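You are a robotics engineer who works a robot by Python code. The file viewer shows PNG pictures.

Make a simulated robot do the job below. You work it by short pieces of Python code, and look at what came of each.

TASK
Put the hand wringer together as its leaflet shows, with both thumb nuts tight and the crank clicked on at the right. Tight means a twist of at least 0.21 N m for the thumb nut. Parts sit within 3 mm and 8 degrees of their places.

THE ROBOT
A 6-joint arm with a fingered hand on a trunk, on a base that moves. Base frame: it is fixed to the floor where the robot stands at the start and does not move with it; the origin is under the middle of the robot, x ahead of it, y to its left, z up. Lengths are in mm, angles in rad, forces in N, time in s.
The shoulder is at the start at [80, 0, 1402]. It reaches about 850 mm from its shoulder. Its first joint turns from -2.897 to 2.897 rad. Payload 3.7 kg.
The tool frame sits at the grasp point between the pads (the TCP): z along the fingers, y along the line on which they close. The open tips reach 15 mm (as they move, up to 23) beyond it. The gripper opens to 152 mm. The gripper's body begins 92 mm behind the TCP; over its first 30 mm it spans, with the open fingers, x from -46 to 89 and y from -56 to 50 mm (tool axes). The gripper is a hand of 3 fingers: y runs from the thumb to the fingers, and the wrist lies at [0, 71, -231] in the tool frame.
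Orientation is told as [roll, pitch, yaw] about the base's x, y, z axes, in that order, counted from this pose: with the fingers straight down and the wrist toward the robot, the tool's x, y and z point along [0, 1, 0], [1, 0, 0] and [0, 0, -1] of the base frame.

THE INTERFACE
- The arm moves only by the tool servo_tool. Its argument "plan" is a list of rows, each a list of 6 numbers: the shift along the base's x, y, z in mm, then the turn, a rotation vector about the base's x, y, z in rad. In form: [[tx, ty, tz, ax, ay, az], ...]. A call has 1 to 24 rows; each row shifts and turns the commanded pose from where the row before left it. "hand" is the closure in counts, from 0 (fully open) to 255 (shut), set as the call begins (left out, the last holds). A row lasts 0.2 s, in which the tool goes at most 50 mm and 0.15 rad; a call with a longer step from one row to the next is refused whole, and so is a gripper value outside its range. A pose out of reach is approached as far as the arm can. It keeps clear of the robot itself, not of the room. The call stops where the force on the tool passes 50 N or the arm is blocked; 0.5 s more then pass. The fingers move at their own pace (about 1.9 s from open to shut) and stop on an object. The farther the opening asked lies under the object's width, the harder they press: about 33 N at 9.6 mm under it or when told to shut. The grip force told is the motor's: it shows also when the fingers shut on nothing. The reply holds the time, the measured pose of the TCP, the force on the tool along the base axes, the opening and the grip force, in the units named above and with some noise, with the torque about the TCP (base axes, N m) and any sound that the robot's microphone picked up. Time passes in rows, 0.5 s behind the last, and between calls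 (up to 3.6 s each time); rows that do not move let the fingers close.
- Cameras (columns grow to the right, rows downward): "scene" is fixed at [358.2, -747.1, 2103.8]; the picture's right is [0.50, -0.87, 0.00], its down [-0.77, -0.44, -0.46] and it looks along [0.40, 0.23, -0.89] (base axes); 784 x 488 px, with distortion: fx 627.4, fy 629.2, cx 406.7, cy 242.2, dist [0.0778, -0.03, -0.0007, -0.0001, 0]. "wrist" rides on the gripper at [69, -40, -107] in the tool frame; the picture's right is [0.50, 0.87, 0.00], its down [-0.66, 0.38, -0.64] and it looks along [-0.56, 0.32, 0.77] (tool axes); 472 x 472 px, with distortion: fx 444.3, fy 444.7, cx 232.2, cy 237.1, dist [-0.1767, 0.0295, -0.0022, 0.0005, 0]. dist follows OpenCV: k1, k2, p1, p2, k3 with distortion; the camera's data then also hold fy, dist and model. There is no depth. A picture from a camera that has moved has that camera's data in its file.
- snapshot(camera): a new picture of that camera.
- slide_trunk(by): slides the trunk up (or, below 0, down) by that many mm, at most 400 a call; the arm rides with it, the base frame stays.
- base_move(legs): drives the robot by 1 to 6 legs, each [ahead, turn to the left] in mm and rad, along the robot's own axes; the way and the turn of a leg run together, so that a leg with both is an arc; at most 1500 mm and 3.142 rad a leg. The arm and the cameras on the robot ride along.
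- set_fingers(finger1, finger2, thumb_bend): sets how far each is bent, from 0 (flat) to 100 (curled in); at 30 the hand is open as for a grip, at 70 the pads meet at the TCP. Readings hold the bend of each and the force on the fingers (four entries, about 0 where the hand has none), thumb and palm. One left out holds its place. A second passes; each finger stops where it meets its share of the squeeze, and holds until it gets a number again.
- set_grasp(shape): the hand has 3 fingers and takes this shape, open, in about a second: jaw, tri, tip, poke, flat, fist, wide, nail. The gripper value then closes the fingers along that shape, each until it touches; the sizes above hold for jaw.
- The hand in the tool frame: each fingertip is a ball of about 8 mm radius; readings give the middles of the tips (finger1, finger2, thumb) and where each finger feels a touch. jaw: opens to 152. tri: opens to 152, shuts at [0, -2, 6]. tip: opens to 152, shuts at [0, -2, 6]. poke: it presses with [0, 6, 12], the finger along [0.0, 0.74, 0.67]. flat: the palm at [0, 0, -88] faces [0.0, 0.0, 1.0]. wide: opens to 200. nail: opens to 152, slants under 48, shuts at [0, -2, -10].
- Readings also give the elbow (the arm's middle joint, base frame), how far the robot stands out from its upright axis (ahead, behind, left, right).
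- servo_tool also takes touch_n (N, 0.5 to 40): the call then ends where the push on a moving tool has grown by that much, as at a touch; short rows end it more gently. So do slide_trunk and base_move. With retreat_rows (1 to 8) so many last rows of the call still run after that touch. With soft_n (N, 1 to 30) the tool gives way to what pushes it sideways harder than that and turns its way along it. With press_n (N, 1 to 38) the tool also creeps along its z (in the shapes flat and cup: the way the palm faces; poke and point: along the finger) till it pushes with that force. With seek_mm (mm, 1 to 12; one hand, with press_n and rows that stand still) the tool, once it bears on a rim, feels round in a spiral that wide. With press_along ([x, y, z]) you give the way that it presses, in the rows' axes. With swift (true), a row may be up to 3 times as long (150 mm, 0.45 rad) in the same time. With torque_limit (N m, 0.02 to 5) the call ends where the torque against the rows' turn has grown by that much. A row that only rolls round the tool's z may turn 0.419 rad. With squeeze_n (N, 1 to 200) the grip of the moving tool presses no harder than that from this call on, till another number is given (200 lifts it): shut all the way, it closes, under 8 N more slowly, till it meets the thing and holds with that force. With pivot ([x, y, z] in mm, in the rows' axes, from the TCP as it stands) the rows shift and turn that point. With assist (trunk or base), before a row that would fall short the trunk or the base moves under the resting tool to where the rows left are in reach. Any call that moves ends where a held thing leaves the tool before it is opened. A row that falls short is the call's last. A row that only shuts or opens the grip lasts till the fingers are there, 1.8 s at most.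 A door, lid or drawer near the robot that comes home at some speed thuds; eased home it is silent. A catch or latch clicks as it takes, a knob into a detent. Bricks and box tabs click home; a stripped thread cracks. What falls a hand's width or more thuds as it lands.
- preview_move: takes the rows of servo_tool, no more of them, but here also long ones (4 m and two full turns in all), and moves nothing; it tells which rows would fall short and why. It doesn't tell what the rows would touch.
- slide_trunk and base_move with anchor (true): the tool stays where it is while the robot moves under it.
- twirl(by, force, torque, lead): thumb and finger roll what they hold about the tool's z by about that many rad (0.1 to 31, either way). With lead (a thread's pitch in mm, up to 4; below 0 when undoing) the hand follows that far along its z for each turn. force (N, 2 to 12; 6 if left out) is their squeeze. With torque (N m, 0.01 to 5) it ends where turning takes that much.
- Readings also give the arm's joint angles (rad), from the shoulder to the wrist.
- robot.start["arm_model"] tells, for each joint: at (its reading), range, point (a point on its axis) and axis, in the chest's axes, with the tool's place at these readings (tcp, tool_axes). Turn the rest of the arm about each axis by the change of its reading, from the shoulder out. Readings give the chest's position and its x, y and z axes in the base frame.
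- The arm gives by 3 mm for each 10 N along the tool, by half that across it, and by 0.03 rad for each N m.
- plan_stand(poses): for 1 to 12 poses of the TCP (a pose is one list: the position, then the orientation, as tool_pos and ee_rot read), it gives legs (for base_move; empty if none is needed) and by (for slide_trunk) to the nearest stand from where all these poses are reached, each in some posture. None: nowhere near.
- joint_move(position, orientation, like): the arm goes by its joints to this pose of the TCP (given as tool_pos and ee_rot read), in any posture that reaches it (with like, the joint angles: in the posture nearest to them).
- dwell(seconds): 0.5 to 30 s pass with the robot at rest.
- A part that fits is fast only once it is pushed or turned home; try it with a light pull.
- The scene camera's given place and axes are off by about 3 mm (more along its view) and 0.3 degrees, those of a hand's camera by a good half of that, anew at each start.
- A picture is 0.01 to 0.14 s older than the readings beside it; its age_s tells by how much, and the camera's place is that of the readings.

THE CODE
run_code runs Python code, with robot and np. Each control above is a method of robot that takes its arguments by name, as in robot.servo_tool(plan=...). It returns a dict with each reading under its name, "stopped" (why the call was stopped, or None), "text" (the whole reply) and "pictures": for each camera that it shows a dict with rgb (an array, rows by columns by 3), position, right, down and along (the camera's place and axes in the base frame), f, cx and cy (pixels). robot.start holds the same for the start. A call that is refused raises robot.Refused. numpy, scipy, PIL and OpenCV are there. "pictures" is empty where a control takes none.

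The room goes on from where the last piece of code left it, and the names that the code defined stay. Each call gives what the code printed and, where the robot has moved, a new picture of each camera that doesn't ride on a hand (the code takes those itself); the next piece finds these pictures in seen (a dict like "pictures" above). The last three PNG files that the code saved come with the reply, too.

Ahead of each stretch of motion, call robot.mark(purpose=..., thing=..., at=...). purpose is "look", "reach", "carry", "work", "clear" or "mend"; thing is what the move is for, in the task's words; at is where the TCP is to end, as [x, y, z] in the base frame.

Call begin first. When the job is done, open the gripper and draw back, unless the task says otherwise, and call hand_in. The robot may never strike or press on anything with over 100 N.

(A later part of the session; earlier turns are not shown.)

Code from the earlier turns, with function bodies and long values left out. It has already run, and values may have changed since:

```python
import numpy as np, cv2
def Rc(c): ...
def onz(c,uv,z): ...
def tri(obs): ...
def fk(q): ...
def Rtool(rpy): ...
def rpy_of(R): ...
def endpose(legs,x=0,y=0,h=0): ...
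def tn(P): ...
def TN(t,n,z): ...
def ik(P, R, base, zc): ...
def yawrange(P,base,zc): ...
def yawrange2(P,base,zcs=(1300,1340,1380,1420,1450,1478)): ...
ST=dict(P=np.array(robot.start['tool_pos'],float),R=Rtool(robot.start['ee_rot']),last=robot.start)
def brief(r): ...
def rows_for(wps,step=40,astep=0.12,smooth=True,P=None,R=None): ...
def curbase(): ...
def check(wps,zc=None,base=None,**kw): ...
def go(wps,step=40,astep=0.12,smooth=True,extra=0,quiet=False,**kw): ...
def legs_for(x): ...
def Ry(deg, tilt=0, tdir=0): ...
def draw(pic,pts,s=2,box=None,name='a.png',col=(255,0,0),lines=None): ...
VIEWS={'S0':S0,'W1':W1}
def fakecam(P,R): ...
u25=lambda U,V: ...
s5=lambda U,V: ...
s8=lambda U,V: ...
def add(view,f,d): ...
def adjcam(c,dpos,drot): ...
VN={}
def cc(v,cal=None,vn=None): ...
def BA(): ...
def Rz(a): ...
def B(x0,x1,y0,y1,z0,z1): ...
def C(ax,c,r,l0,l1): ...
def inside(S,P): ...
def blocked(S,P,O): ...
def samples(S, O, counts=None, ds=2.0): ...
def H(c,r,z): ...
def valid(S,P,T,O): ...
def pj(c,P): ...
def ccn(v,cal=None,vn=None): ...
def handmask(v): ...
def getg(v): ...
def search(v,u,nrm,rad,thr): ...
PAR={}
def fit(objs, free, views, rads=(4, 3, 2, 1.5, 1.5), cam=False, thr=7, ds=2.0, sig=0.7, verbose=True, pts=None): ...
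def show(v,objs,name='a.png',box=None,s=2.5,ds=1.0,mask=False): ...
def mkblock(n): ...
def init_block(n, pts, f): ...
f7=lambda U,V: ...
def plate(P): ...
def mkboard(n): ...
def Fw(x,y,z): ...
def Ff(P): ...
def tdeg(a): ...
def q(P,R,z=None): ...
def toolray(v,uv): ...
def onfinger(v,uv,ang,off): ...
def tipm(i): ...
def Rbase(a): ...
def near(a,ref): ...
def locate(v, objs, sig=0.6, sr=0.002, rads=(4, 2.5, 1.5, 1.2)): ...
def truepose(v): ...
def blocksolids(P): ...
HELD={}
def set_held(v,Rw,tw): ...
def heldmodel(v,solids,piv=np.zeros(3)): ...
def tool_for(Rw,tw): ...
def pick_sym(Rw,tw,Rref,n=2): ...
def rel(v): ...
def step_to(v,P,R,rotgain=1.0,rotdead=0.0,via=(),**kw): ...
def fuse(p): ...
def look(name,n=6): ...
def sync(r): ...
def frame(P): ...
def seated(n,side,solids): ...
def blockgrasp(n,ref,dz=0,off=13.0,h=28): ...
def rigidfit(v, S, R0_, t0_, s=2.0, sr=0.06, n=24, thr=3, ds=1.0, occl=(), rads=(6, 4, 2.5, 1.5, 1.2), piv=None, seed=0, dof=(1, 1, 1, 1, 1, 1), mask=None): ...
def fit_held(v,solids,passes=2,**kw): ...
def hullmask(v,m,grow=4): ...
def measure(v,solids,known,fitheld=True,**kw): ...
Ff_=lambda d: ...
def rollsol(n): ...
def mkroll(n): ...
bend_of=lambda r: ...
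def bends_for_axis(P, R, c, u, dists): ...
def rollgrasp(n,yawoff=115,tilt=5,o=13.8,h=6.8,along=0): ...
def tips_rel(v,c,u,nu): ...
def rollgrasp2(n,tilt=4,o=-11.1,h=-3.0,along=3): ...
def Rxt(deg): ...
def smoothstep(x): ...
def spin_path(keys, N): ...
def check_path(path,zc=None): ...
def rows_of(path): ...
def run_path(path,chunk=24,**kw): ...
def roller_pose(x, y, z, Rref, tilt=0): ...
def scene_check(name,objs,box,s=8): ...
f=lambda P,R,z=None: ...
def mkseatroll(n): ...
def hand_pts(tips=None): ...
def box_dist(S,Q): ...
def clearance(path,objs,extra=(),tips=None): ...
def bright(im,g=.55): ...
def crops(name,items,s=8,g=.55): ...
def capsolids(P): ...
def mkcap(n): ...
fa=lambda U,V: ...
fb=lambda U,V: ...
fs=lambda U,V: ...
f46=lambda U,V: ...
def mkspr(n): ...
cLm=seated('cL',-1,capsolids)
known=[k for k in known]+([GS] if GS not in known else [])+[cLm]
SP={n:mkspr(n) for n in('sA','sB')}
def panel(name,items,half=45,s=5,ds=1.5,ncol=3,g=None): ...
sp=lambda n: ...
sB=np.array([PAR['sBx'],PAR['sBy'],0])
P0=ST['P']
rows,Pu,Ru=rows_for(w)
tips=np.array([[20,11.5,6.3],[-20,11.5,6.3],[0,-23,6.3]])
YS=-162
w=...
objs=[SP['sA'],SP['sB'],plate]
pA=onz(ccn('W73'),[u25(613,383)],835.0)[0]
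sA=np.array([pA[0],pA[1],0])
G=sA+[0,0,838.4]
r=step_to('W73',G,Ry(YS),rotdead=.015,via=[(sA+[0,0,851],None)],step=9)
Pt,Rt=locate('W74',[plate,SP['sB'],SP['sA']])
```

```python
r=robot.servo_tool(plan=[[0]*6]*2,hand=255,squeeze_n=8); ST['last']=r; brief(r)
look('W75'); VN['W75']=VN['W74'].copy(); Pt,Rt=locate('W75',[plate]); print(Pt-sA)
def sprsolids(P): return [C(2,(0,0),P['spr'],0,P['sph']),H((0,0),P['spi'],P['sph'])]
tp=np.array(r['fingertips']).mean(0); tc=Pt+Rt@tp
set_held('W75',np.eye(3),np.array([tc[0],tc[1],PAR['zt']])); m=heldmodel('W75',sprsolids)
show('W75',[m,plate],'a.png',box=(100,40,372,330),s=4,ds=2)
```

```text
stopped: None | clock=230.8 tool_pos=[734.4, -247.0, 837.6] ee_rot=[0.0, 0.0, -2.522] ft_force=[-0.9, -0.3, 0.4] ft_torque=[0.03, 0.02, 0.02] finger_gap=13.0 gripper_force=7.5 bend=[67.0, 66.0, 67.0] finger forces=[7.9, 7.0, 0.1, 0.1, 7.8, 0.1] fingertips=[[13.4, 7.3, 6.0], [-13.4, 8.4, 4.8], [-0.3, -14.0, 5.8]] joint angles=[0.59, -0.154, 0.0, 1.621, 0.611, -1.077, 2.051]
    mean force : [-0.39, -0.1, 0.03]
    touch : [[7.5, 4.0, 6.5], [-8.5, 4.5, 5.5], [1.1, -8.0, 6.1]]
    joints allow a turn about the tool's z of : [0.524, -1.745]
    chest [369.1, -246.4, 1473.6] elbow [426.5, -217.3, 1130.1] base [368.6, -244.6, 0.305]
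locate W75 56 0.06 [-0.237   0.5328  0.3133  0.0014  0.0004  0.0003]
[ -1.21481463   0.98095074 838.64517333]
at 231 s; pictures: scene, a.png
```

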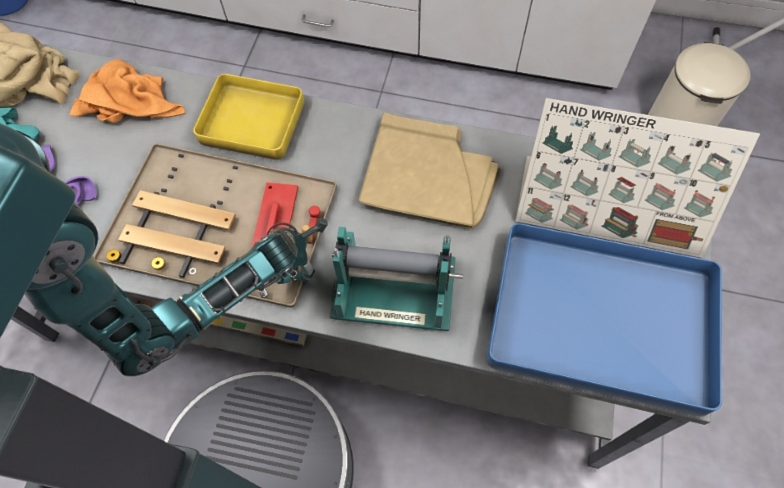

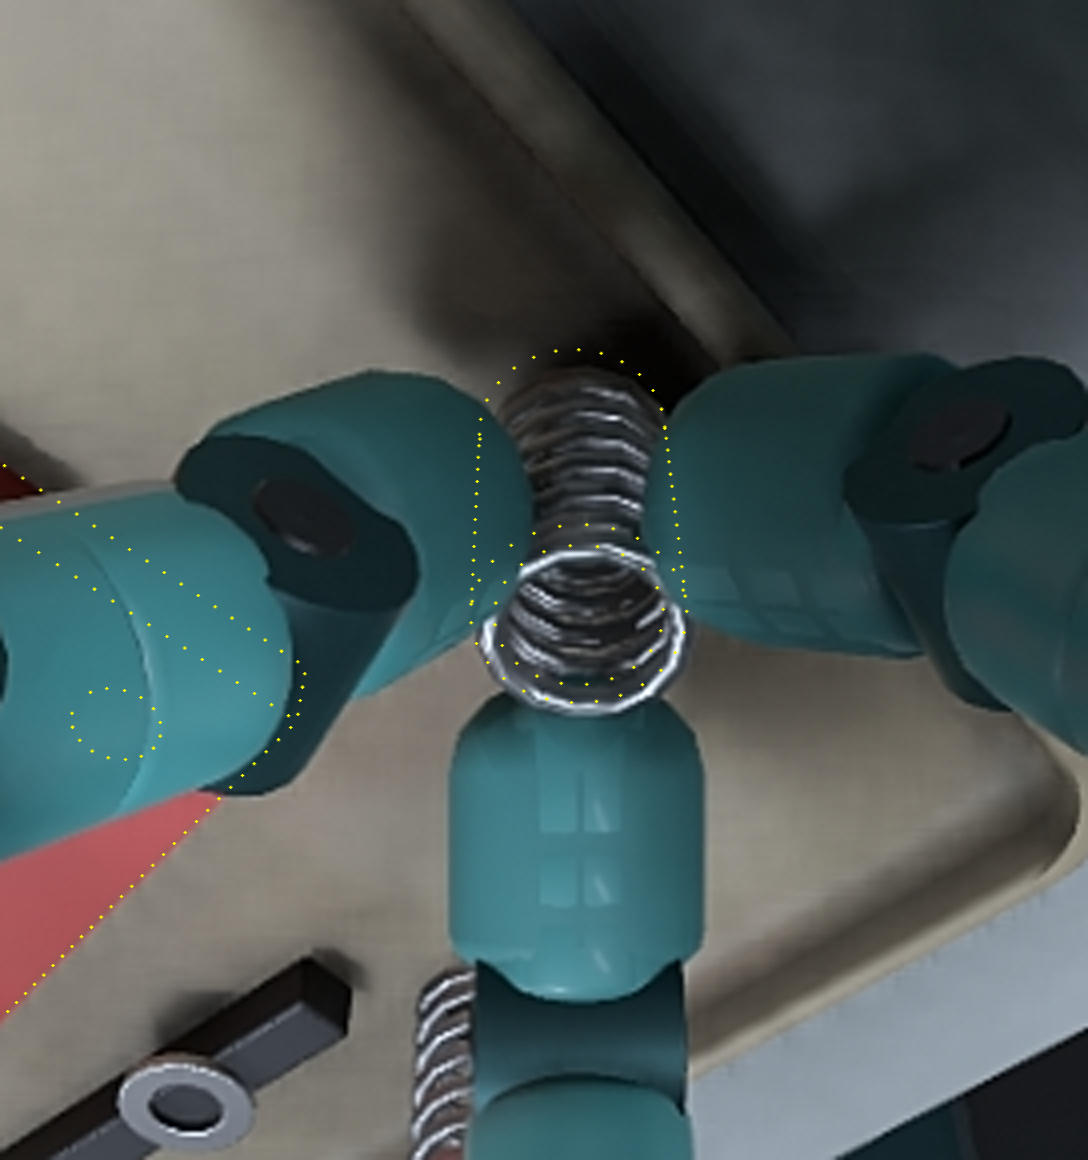

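```python
HELD['t']=HELD['t']+[-1.15,0.75,0]
HELD['R']=np.diag([1.,-1,-1])
def hold_target(tw,R): return tw-R@HELD['t']
ST['P'],ST['R']=truepose('W75'); P0=ST['P']
Rh=Ry(-170); Ph=hold_target(Fw(-PAR['X'],0,1002),Rh)
w=[(P0+[0,0,40],None),(TN(470,630,960),Ry(-163)),(TN(505,634,1030),Ry(-166)),(Ph+(TN(-18,0,0)-TN(0,0,0))+[0,0,12],Rh),(Ph,Rh)]
check(w,step=36)
rows,Pu,Ru=rows_for(w,step=36)
clearance([(P,R.as_matrix()) for P,R in zip(Pu,Ru)],[frame],extra=[(np.array([0,0,26.]),10)])
robot.mark(purpose='carry',thing='first spring',at=[float(x) for x in Ph-[0,0,20]])
r=go(w,step=36)
m,pf=measure('W76',sprsolids,known,fitheld=False)
show('W76',[frame,m,cLm],'a.png',box=(100,20,372,280),s=4.3,ds=2)
```

```text
9 rows: ['0.93/471/q7 2.1', '0.88/456/q7 2.1', '0.74/428/q7 2.2', '0.62/402/q7 2.2', '0.52/379/q7 2.3', '0.42/362/q7 2.3', '0.31/349/q7 2.4', '0.26/354/q7 2.4', '0.24/370/q7 2.4', '0.27/384/q7 2.4']
clear 32(1) 32(1) 30(1) 36(1) 40(7) 30(7) 36(7) 23(6) 12(17) 5(17)
stopped: None | clock=233.1 tool_pos=[782.7, -355.3, 1033.4] ee_rot=[-0.002, 0.002, -2.658] ft_force=[0.4, 0.0, -0.2] ft_torque=[0.06, -0.03, 0.02] finger_gap=12.9 gripper_force=7.9 bend=[67.0, 66.0, 67.0] finger forces=[7.8, 6.4, 0.1, 0.1, 7.6, 0.0] fingertips=[[13.4, 7.3, 6.0], [-14.3, 7.6, 6.2], [-0.3, -14.0, 5.8]] joint angles=[0.853, 0.155, 0.0, 2.032, 0.595, -1.744, 2.353]
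    touch : [[7.7, 3.7, 6.3], [-7.8, 5.8, 6.0], [0.7, -8.5, 6.4]]
    joints allow a turn about the tool's z of : [0.698, -0.524]
    chest [368.8, -246.2, 1473.7] elbow [523.6, -268.7, 1141.2] base [368.6, -244.6, 0.305]
    meas-cmd [-1.8 -0.4 -0.4] [ 0.003 -0.001  0.004]
locate W76 745 0.25 [ 1.5524  0.3904  0.5621 -0.0001  0.0005  0.0006]
part in frame [-103.48    0.29 1001.86] rot deg [0.08 0.09 4.5 ]
at 233 s; pictures: scene, a.png
```

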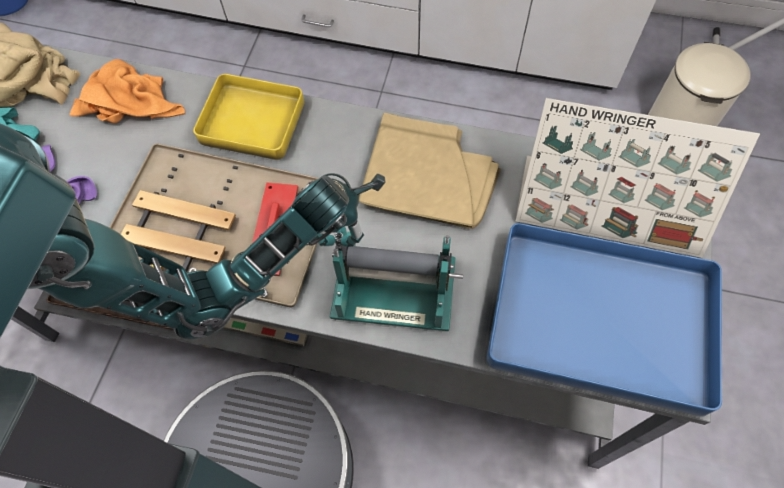

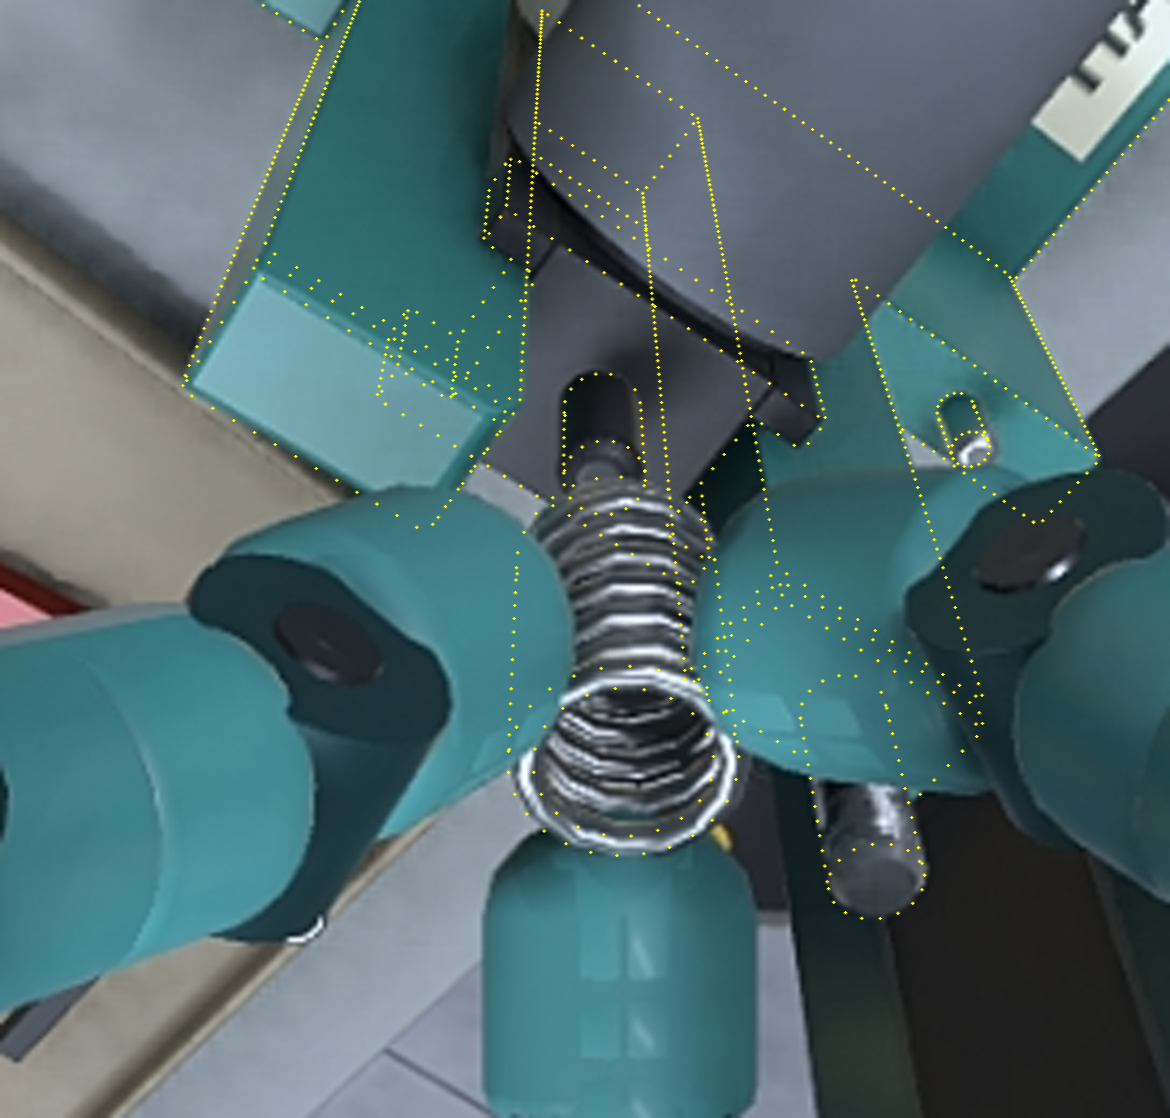

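```python
Pt,Rt=truepose('W76')
P1=hold_target(Fw(-PAR['X']+.2,0.4,992),Rt); P2=hold_target(Fw(-PAR['X']+.2,0.4,981.3),Rt); print(P2)
r=step_to('W76',P2,Rt,via=[(P1,None)],step=5,touch_n=2)
m,pf=measure('W77',sprsolids,known,fitheld=False)
Pt,Rt=truepose('W77'); print([Ff(Pt+Rt@t).round(1) for t in VIEWS['W77']['tips']])
show('W77',[frame,m,cLm],'a.png',box=(100,20,372,280),s=4.3,ds=2)
```

```text
[ 784.88172076 -355.00527445 1013.12154112]
stopped: None | clock=234.8 tool_pos=[784.0, -354.5, 1011.4] ee_rot=[-0.002, 0.002, -2.658] ft_force=[-0.3, -0.6, -0.7] ft_torque=[-0.02, -0.01, 0.04] finger_gap=13.3 gripper_force=7.7 bend=[67.0, 66.0, 67.0] finger forces=[7.6, 6.5, 0.0, 0.0, 7.7, 0.1] fingertips=[[13.4, 7.3, 6.0], [-14.3, 7.6, 6.2], [-0.3, -14.0, 5.8]] joint angles=[0.85, 0.124, 0.0, 1.986, 0.586, -1.677, 2.311]
    touch : [[7.5, 4.1, 5.7], [-7.3, 5.5, 5.3], [0.6, -8.1, 5.9]]
    joints allow a turn about the tool's z of : [0.698, -0.524]
    chest [369.0, -246.4, 1473.7] elbow [510.7, -261.1, 1137.5] base [368.6, -244.6, 0.305]
    meas-cmd [-0.9  0.5 -1.7] [ 0.001 -0.    -0.001]
locate W77 642 0.33 [ 0.121   0.9143 -0.3813 -0.0018  0.0017  0.0023]
part in frame [-105.79    0.34  980.44] rot deg [-0.06  0.03  4.62]
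[array([ -90.7,   -4.4, 1006.3]), array([-118.3,   -7. , 1006.1]), array([-106.1,   15.7, 1006.4])]
at 235 s; pictures: scene, a.png
```

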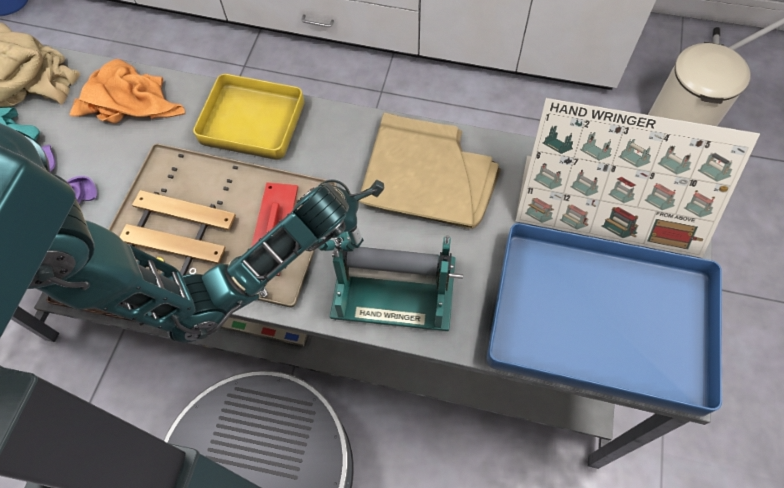

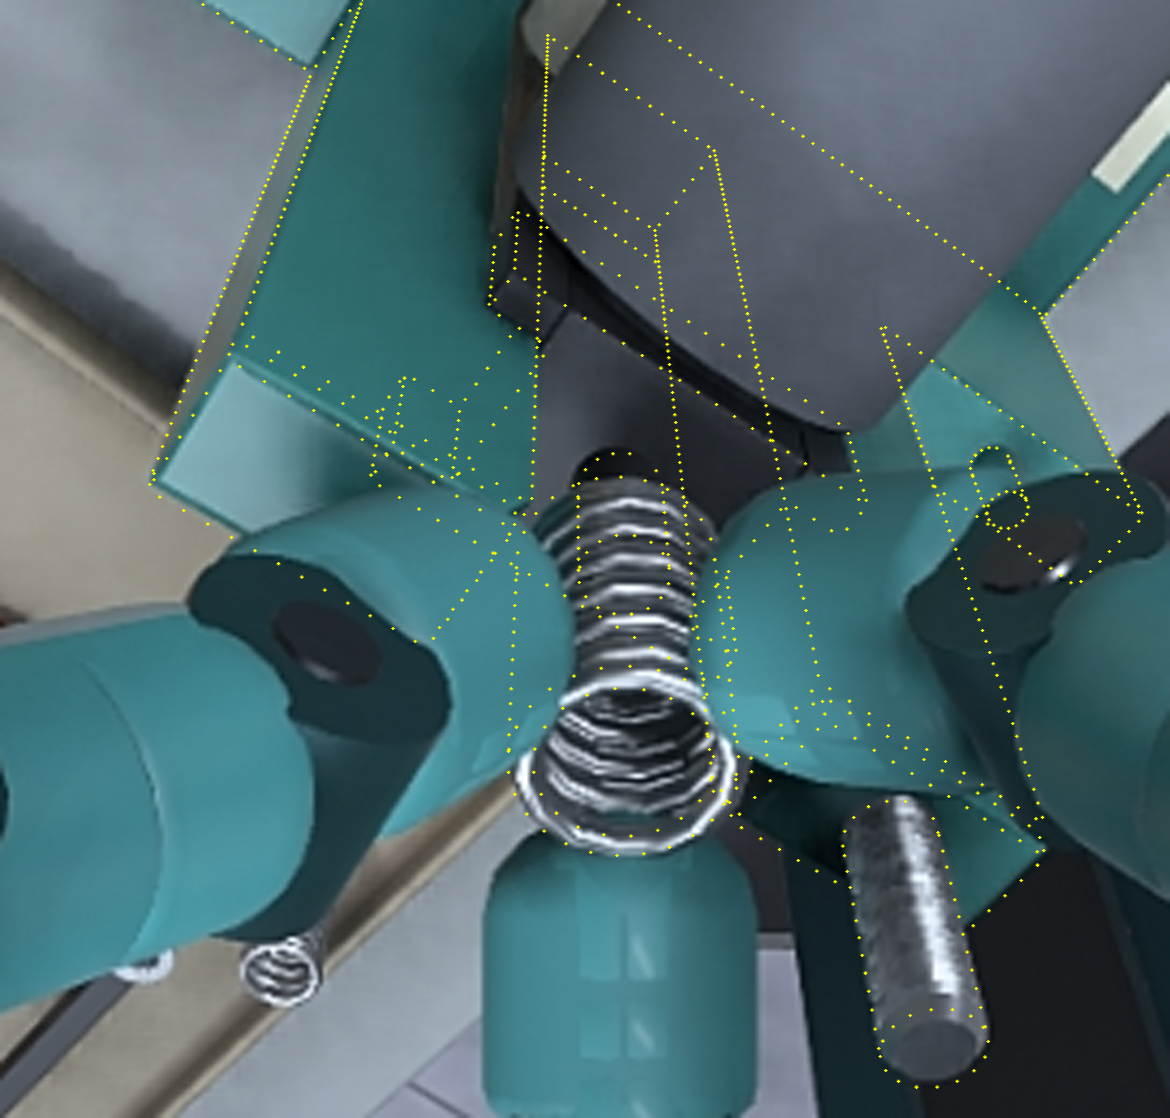

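```python
robot.mark(purpose='clear',thing='first spring',at=[float(x) for x in ST['P']+[0,0,35]])
r=robot.servo_tool(plan=[[0]*6],hand=207); ST['last']=r; brief(r)
look('W78'); locate('W78',known)
PAR.update(sLdx=0.,sLdy=0.,sLz=967.5,sRdx=0.,sRdy=0.,sRz=967.5)
sLm=seated('sL',-1,sprsolids); sRm=seated('sR',1,sprsolids)
show('W78',[sLm],'a.png',box=(140,60,340,260),s=5,ds=2)
for y in (-175,-170,-165): print(y,q(sB+[0,0,839],Ry(y))[:60])
```

```text
stopped: None | clock=236.0 tool_pos=[784.0, -354.4, 1011.5] ee_rot=[-0.001, 0.002, -2.658] ft_force=[-0.1, 0.2, 0.1] ft_torque=[0.0, -0.01, -0.03] finger_gap=28.6 gripper_force=0.1 bend=[63.0, 62.0, 63.0] finger forces=[0.0, 0.0, 0.1, 0.0, 0.0, 0.0] fingertips=[[19.5, 11.0, 6.1], [-20.3, 11.2, 5.9], [0.2, -22.9, 6.2]] joint angles=[0.85, 0.124, 0.0, 1.986, 0.586, -1.677, 2.311]
    mean force : [-0.08, -0.19, 0.19]
    joints allow a turn about the tool's z of : [0.698, -0.524]
    chest [369.0, -246.4, 1473.6] elbow [510.7, -261.1, 1137.5] base [368.6, -244.6, 0.305]
locate W78 674 0.3 [ 0.0752  0.9912 -0.4958 -0.0021  0.002   0.0021]
-175 m0.53 D434 q=[ 0.39 -0.38  0.    1.8   0.41 -0.82  2.47] elb
-170 m0.67 D435 q=[ 0.43 -0.37  0.    1.79  0.49 -0.88  2.33] elb
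-165 m0.78 D437 q=[ 0.45 -0.36  0.    1.79  0.55 -0.94  2.21] elb
at 236 s; pictures: scene, a.png
```

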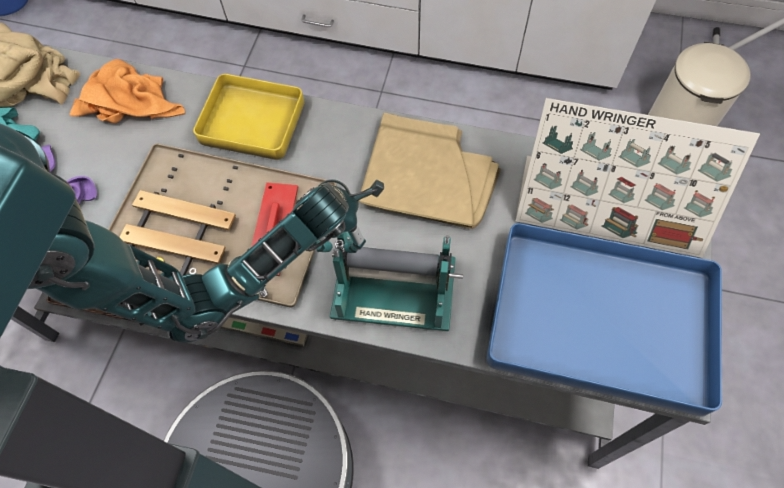

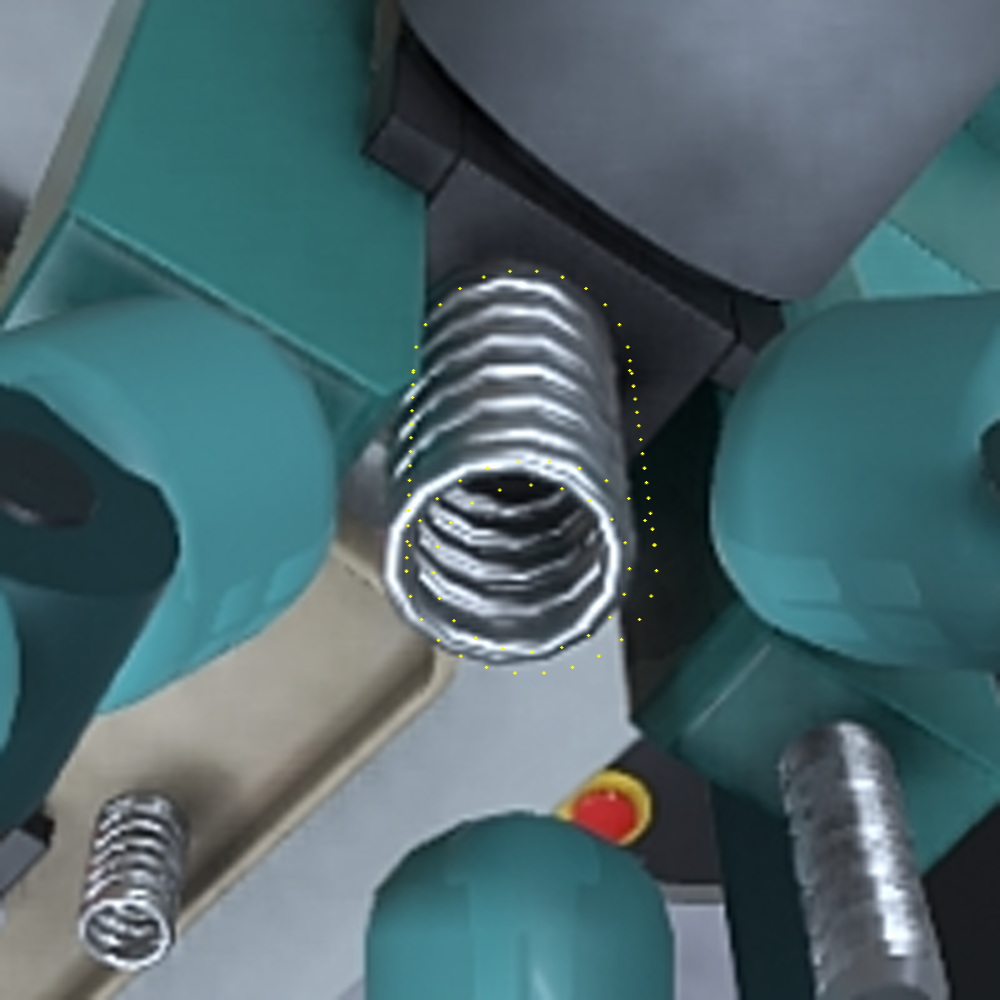

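```python
ST['P'],ST['R']=truepose('W78'); P0=ST['P']; YS=-172
robot.mark(purpose='reach',thing='second spring',at=[float(x) for x in sB+[0,0,838.5]])
w=[(P0+[0,0,30],None),(TN(535,636,1044),Ry(-170)),(TN(460,605,1000),Ry(-171)),(TN(408,580,915),Ry(YS)),(sB+[0,0,864],Ry(YS))]
check(w,step=36)
rows,Pu,Ru=rows_for(w,step=36)
clearance([(P,R.as_matrix()) for P,R in zip(Pu,Ru)],[frame])
r=go(w,step=36)
look('W79')
objs=[SP['sB'],plate]
Pt,Rt=locate('W79',objs)
print(Pt-sB,Pt-np.array(r['tool_pos']))
show('W79',objs,'a.png',s=2.5,ds=2)
```

```text
10 rows: ['0.33/396/q7 2.3', '0.28/386/q7 2.3', '0.24/363/q7 2.4', '0.28/344/q7 2.5', '0.33/333/q7 2.5', '0.30/326/q7 2.5', '0.34/336/q7 2.5', '0.40/350/q7 2.5', '0.47/368/q7 2.5', '0.54/397/q7 2.5', '0.56/411/q7 2.4']
clear -2(13) 11(9) 10(5) 20(6) 38(6) 56(7) 71(7) 71(1) 80(1) 82(1) 85(1)
stopped: None | clock=238.0 tool_pos=[676.3, -218.4, 923.3] ee_rot=[0.002, 0.005, -2.698] ft_force=[0.2, -0.1, 0.1] ft_torque=[0.02, -0.01, -0.02] finger_gap=29.1 gripper_force=0.1 bend=[63.0, 62.0, 62.0] finger forces=[0.0, 0.0, 0.0, 0.0, 0.0, 0.0] fingertips=[[19.5, 11.0, 6.1], [-20.3, 11.2, 5.9], [0.2, -22.9, 6.2]] joint angles=[0.464, -0.386, 0.0, 2.124, 0.408, -1.161, 2.489]
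    out of reach, approached as far as the arm can : row 8 (row 8: the arm would meet the robot's body; short by 9.0 mm and 0.0 rad)
    joints allow a turn about the tool's z of : [0.0, -1.222]
    chest [370.1, -246.6, 1473.8] elbow [353.1, -206.1, 1145.8] base [368.6, -244.6, 0.305]
    meas-cmd [ 7.  -9.9 59.3] [ 0.    -0.005 -0.001]
locate W79 306 0.17 [ 0.641   0.2094  0.7834  0.0009 -0.0013 -0.0012]
[  9.07162642 -10.06816464 923.84206905] [ 2.0782902  -0.20556931  0.54206905]
at 238 s; pictures: scene, a.png
```

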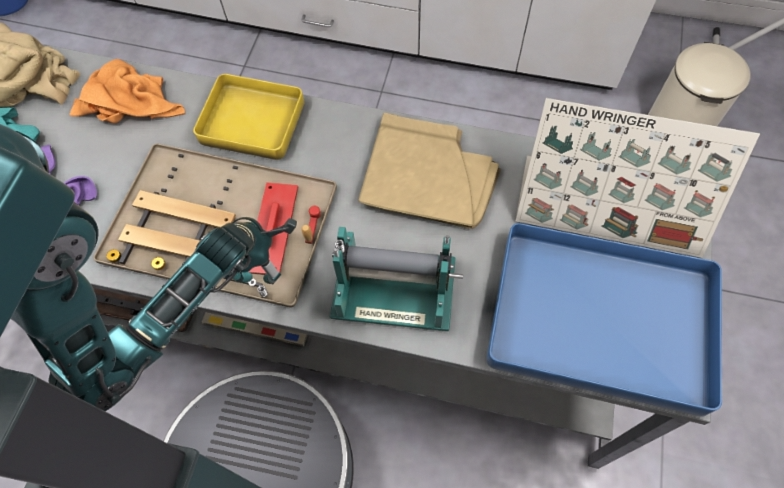

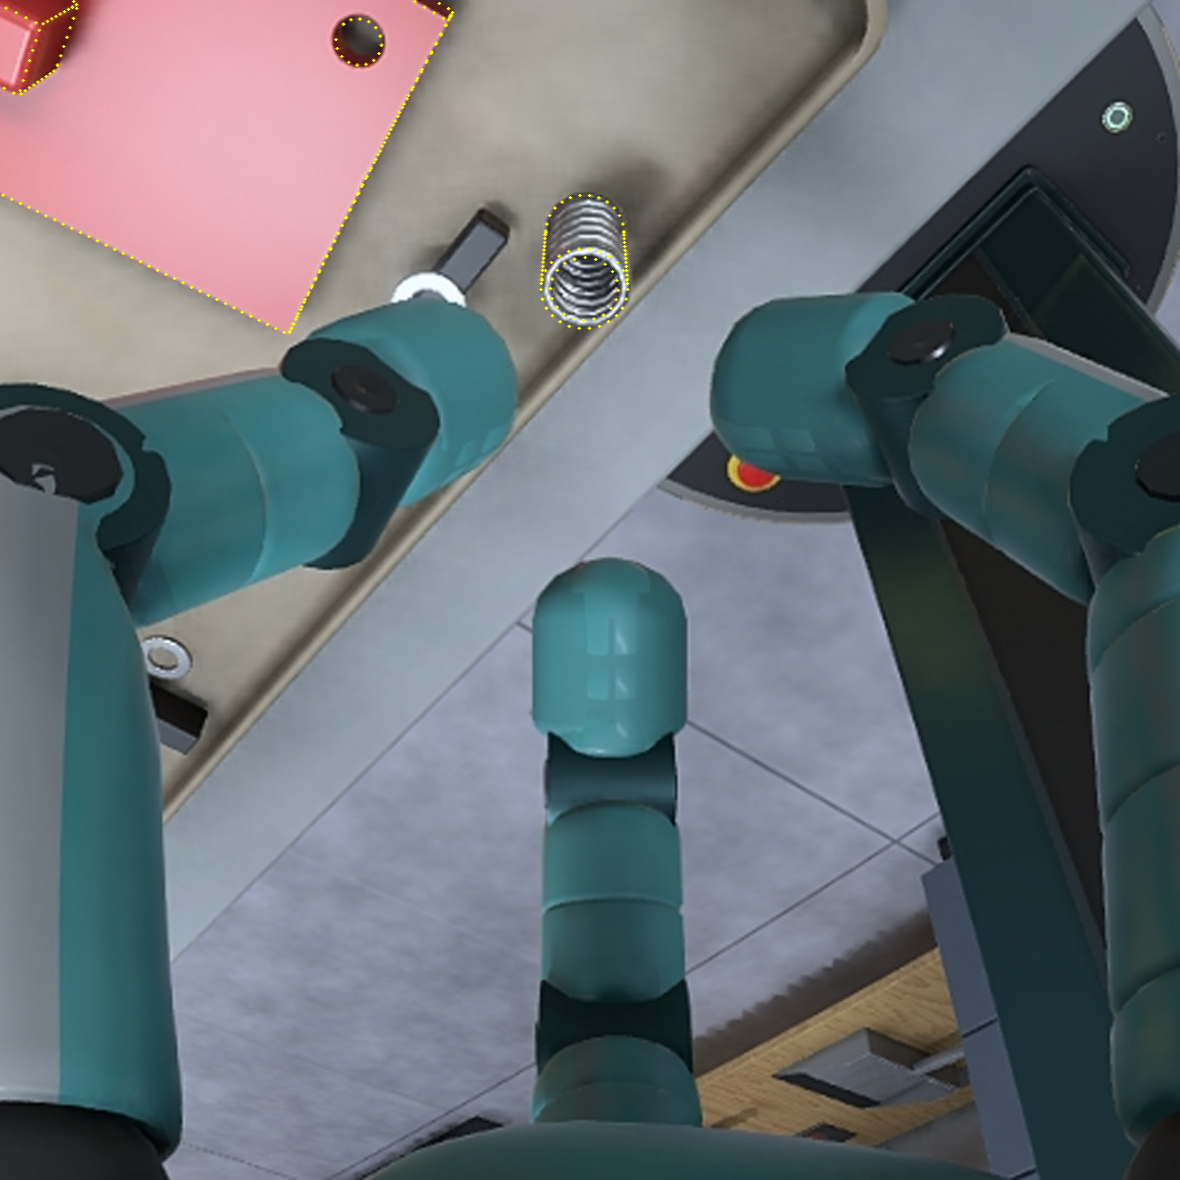

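```python
ST['P'],ST['R']=truepose('W79')
def prev(wps,**kw):
    rows,Pu,Ru=rows_for(wps,**kw)
    if len(rows)>24:
        rows,Pu,Ru=rows_for(wps,step=80,astep=.25)
    t=robot.preview_move(plan=rows)['text']; return ' / '.join(l for l in t.split('\n') if not l.startswith('fingertips'))
_go=go
def go(wps,**kw):
    r=_go(wps,**kw)
    if any('out of reach' in k for k in r): sync(r); print('FELL SHORT')
    return r
for y in (-172,-160,-150,-140,-125):
    print(y,prev([(sB+[2,-2,880],Ry(y)),(sB+[0,0,838],Ry(y))]), q(sB+[0,0,838],Ry(y))[:62])
```

```text
-172 would fall short: row 1, 2, 3, 4 (row 1: the arm would meet the robot's body; short by 11.0 mm and 0.0 rad; another posture of the arm reaches the last pose; with assist the robot looks for a place from which the rows are in reach) m0.62 D436 q=[ 0.41 -0.37  0.    1.79  0.46 -0.85  2.39] elbow
-160 every row is in reach m0.79 D439 q=[ 0.48 -0.35  0.    1.77  0.6  -1.    2.09] elbow
-150 every row is in reach m0.81 D443 q=[ 0.52 -0.32  0.    1.75  0.66 -1.13  1.9 ] elbow
-140 every row is in reach m0.74 D448 q=[ 0.55 -0.29  0.    1.73  0.69 -1.26  1.74] elbow
-125 every row is in reach m0.56 D456 q=[ 0.57 -0.24  0.    1.69  0.7  -1.45  1.53] elbow
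at 238 s; pictures: scene
```

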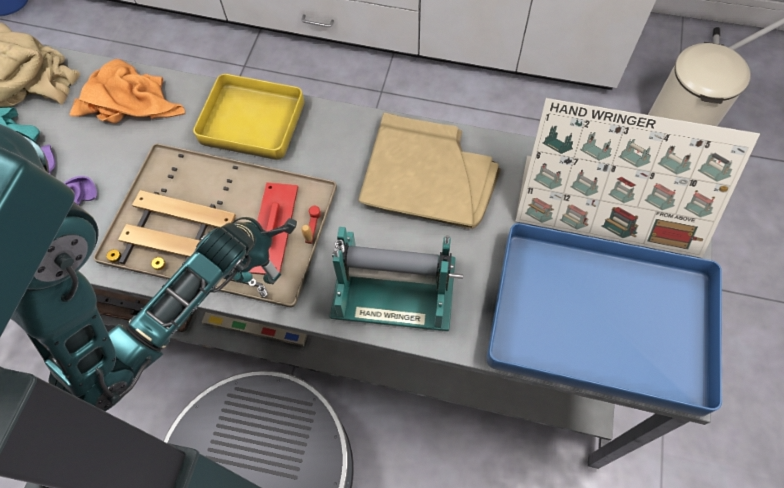

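```python
YS=-152
pB=onz(ccn('W79'),[u25(586,287)],835.2)[0]; print(pB-sB)
r=go([(sB+[3,-3,888],Ry(YS-5)),(sB+[0,0,856],Ry(YS))],step=24)
look('W80')
Pt,Rt=locate('W80',objs)
print(Pt-sB,Pt-np.array(r['tool_pos']))
show('W80',objs,'a.png',s=2.5,ds=2)
```

```text
[ -0.05647477  -0.44770975 835.2       ]
stopped: None | clock=239.4 tool_pos=[668.7, -208.7, 856.5] ee_rot=[-0.001, -0.006, -2.348] ft_force=[-0.4, -0.4, 0.4] ft_torque=[0.01, -0.01, 0.02] finger_gap=29.1 gripper_force=0.1 bend=[63.0, 62.0, 62.0] finger forces=[0.1, 0.1, 0.0, 0.0, 0.1, 0.0] fingertips=[[19.5, 11.0, 6.1], [-20.3, 11.2, 5.9], [0.2, -22.9, 6.2]] joint angles=[0.513, -0.34, 0.0, 1.84, 0.627, -1.161, 1.986]
    joints allow a turn about the tool's z of : [0.175, -1.396]
    chest [370.9, -246.4, 1474.3] elbow [367.1, -204.7, 1140.5] base [368.6, -244.6, 0.305]
    meas-cmd [-0.6 -0.2  0.5] [-0.004  0.005 -0.001]
locate W80 167 0.23 [ 0.443   0.3547  0.2328  0.0012 -0.0008 -0.0008]
[  1.27290501  -0.34930135 855.80703854] [ 1.8795688  -0.18670602 -0.69296146]
at 239 s; pictures: scene, a.png
```

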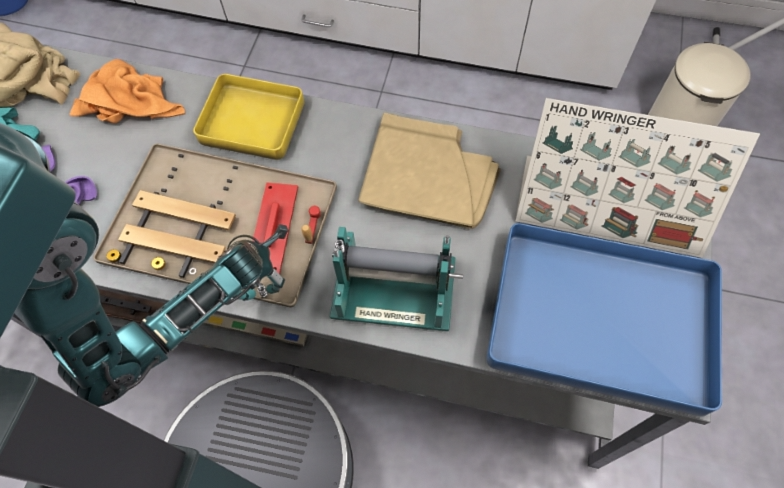

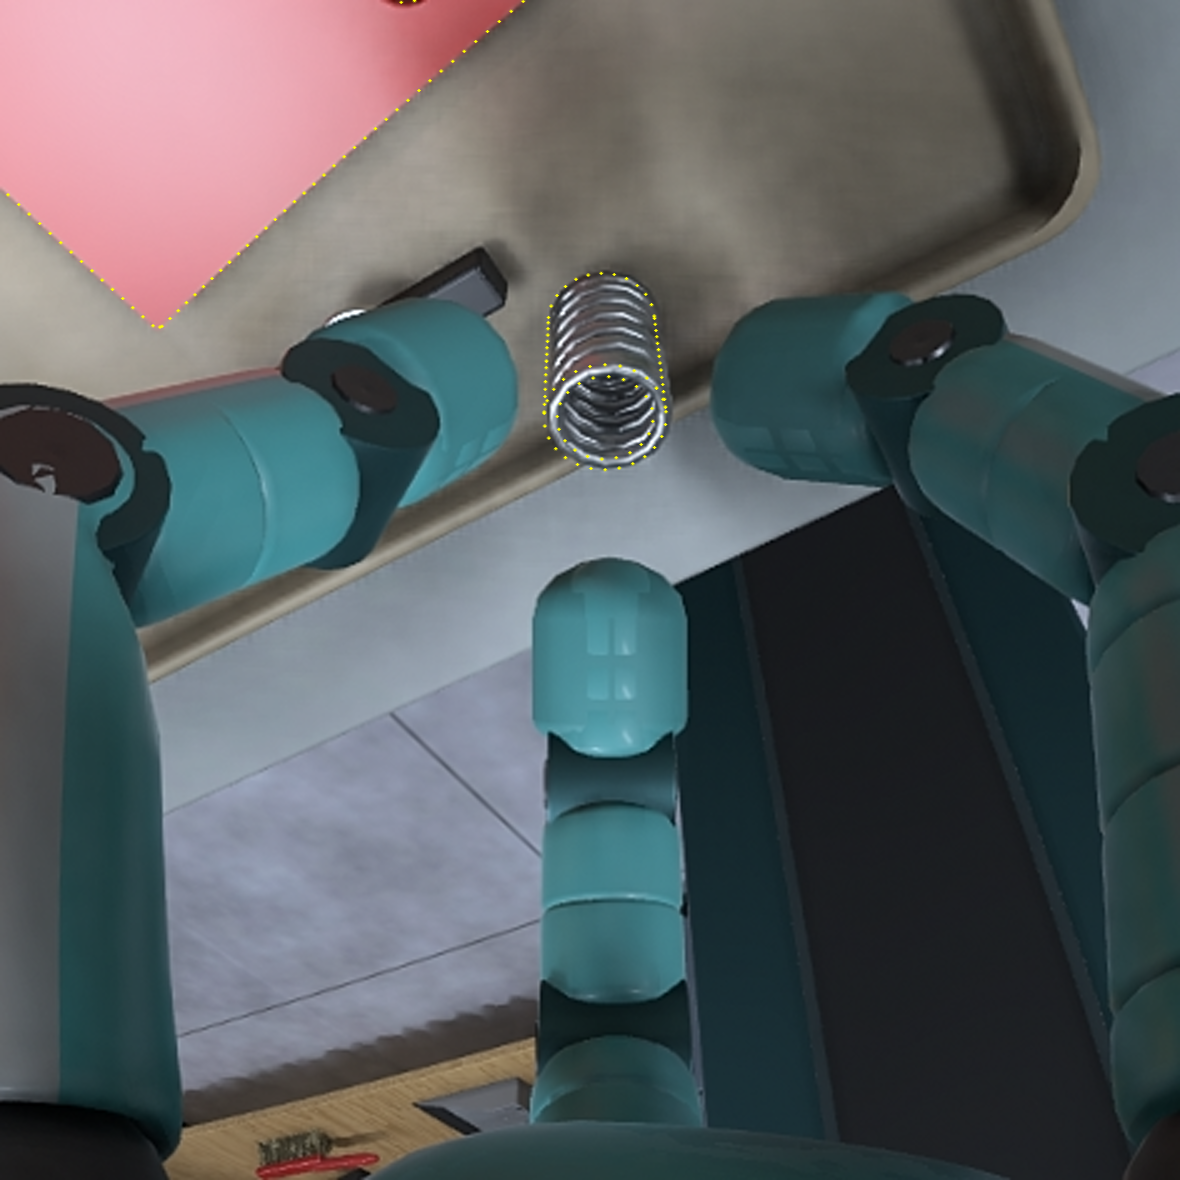

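```python
pB=onz(ccn('W80'),[u25(608,416)],835.3)[0]; print(pB-sB)
PAR['sBx'],PAR['sBy']=pB[:2]; sB=np.array([pB[0],pB[1],0])
G=sB+[0,0,839.]-Rt@np.array([-1.0,.7,0])
r=step_to('W80',G,Ry(YS),rotdead=.015,step=9)
look('W81'); Pt,Rt=locate('W81',objs); print(Pt-G,Pt-np.array(r['tool_pos']))
show('W81',objs,'a.png',box=(100,40,372,330),s=4,ds=2)
```

```text
[  0.05168488  -0.49001407 835.3       ]
stopped: None | clock=240.3 tool_pos=[668.3, -207.2, 838.2] ee_rot=[-0.002, -0.006, -2.35] ft_force=[-0.6, 0.1, 0.8] ft_torque=[0.01, 0.01, -0.02] finger_gap=29.1 gripper_force=0.0 bend=[63.0, 62.0, 62.0] finger forces=[0.1, 0.0, 0.0, 0.0, 0.0, 0.0] fingertips=[[19.5, 11.0, 6.1], [-20.3, 11.2, 5.9], [0.2, -22.9, 6.2]] joint angles=[0.511, -0.328, 0.0, 1.766, 0.644, -1.108, 1.948]
    joints allow a turn about the tool's z of : [0.349, -1.571]
    chest [370.5, -246.3, 1474.3] elbow [371.6, -208.6, 1140.6] base [368.6, -244.6, 0.305]
    meas-cmd [-2.4  2.  -0.8] [-0.001  0.002 -0.001]
locate W81 162 0.2 [ 0.76    0.3803  0.5775  0.0004 -0.0009 -0.0003]
[-0.27333309  0.74986656  0.4578009 ] [ 1.98863683 -1.28072926  1.25393526]
at 240 s; pictures: scene, a.png
```

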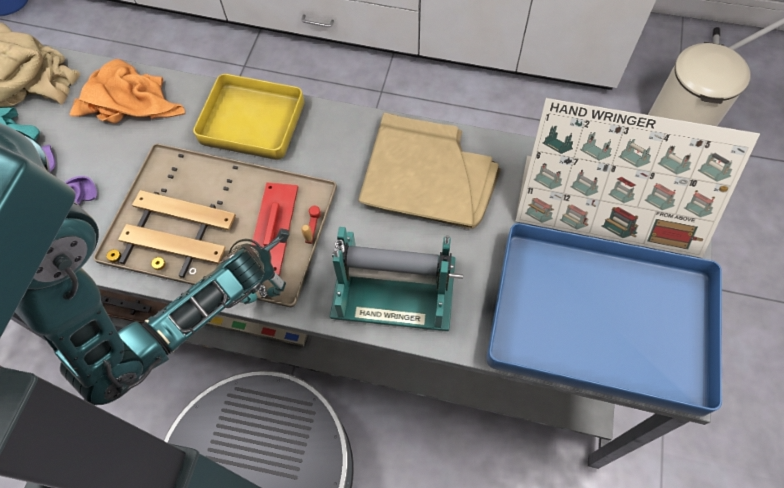

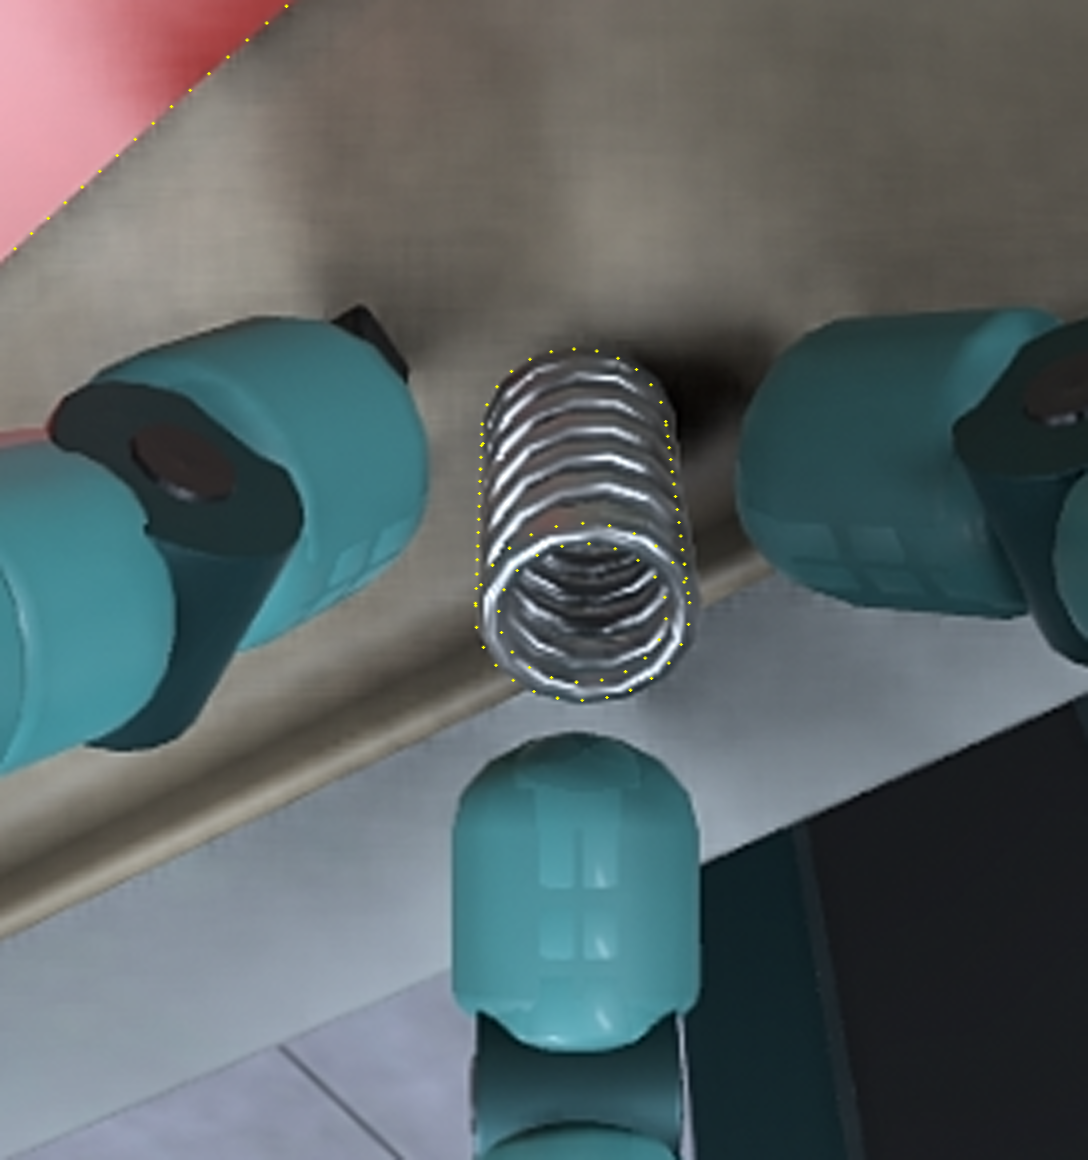

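```python
r=robot.servo_tool(plan=[[0]*6]*2,hand=255,squeeze_n=8); ST['last']=r; brief(r)
look('W82'); VN['W82']=VN['W81'].copy()
HELD['t']=np.array([-1.2,1.3,32.4]); m=heldmodel('W82',sprsolids)
show('W82',[m],'a.png',box=(170,90,320,250),s=6,ds=2)
ST['P'],ST['R']=truepose('W82'); P0=ST['P']
Rh=Ry(-216); Ph=hold_target(Fw(PAR['X'],0,1002),Rh)
w=[(P0+[0,0,36],None),(TN(430,610,950),Ry(-158)),(TN(490,650,1030),Ry(-172)),(TN(570,664,1066),Ry(-188)),(TN(740,660,1058),Ry(-212)),(Ph+[0,0,14],Rh),(Ph,Rh)]
print(prev(w)); rows,Pu,Ru=rows_for(w)
clearance([(P,R.as_matrix()) for P,R in zip(Pu,Ru)],[frame],extra=[(np.array([0,0,26.]),10)])
```

```text
stopped: None | clock=241.6 tool_pos=[668.2, -206.7, 838.4] ee_rot=[-0.002, -0.006, -2.35] ft_force=[-0.9, -0.2, 0.1] ft_torque=[0.01, 0.01, -0.01] finger_gap=15.7 gripper_force=5.7 bend=[66.0, 67.0, 66.0] finger forces=[4.7, 4.9, 0.1, 0.0, 5.1, 0.0] fingertips=[[14.2, 8.2, 6.0], [-12.8, 6.4, 5.3], [0.2, -13.8, 5.6]] joint angles=[0.508, -0.33, 0.0, 1.768, 0.642, -1.107, 1.951]
    mean force : [-0.42, 0.22, 0.22]
    touch : [[8.6, 4.1, 5.0], [-7.2, 4.4, 5.5], [-0.1, -8.2, 6.1]]
    joints allow a turn about the tool's z of : [0.349, -1.571]
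    chest [370.7, -246.4, 1474.2] elbow [371.0, -208.0, 1138.4] base [368.6, -244.6, 0.305]
every row is in reach
clear 103(1) 103(1) 93(1) 82(1) 71(7) 54(7) 48(7) 40(6) 25(17) 30(17) 48(17) 75(10) 67(13) 33(13) 11(17) 7(17)
at 242 s; pictures: scene, a.png
```

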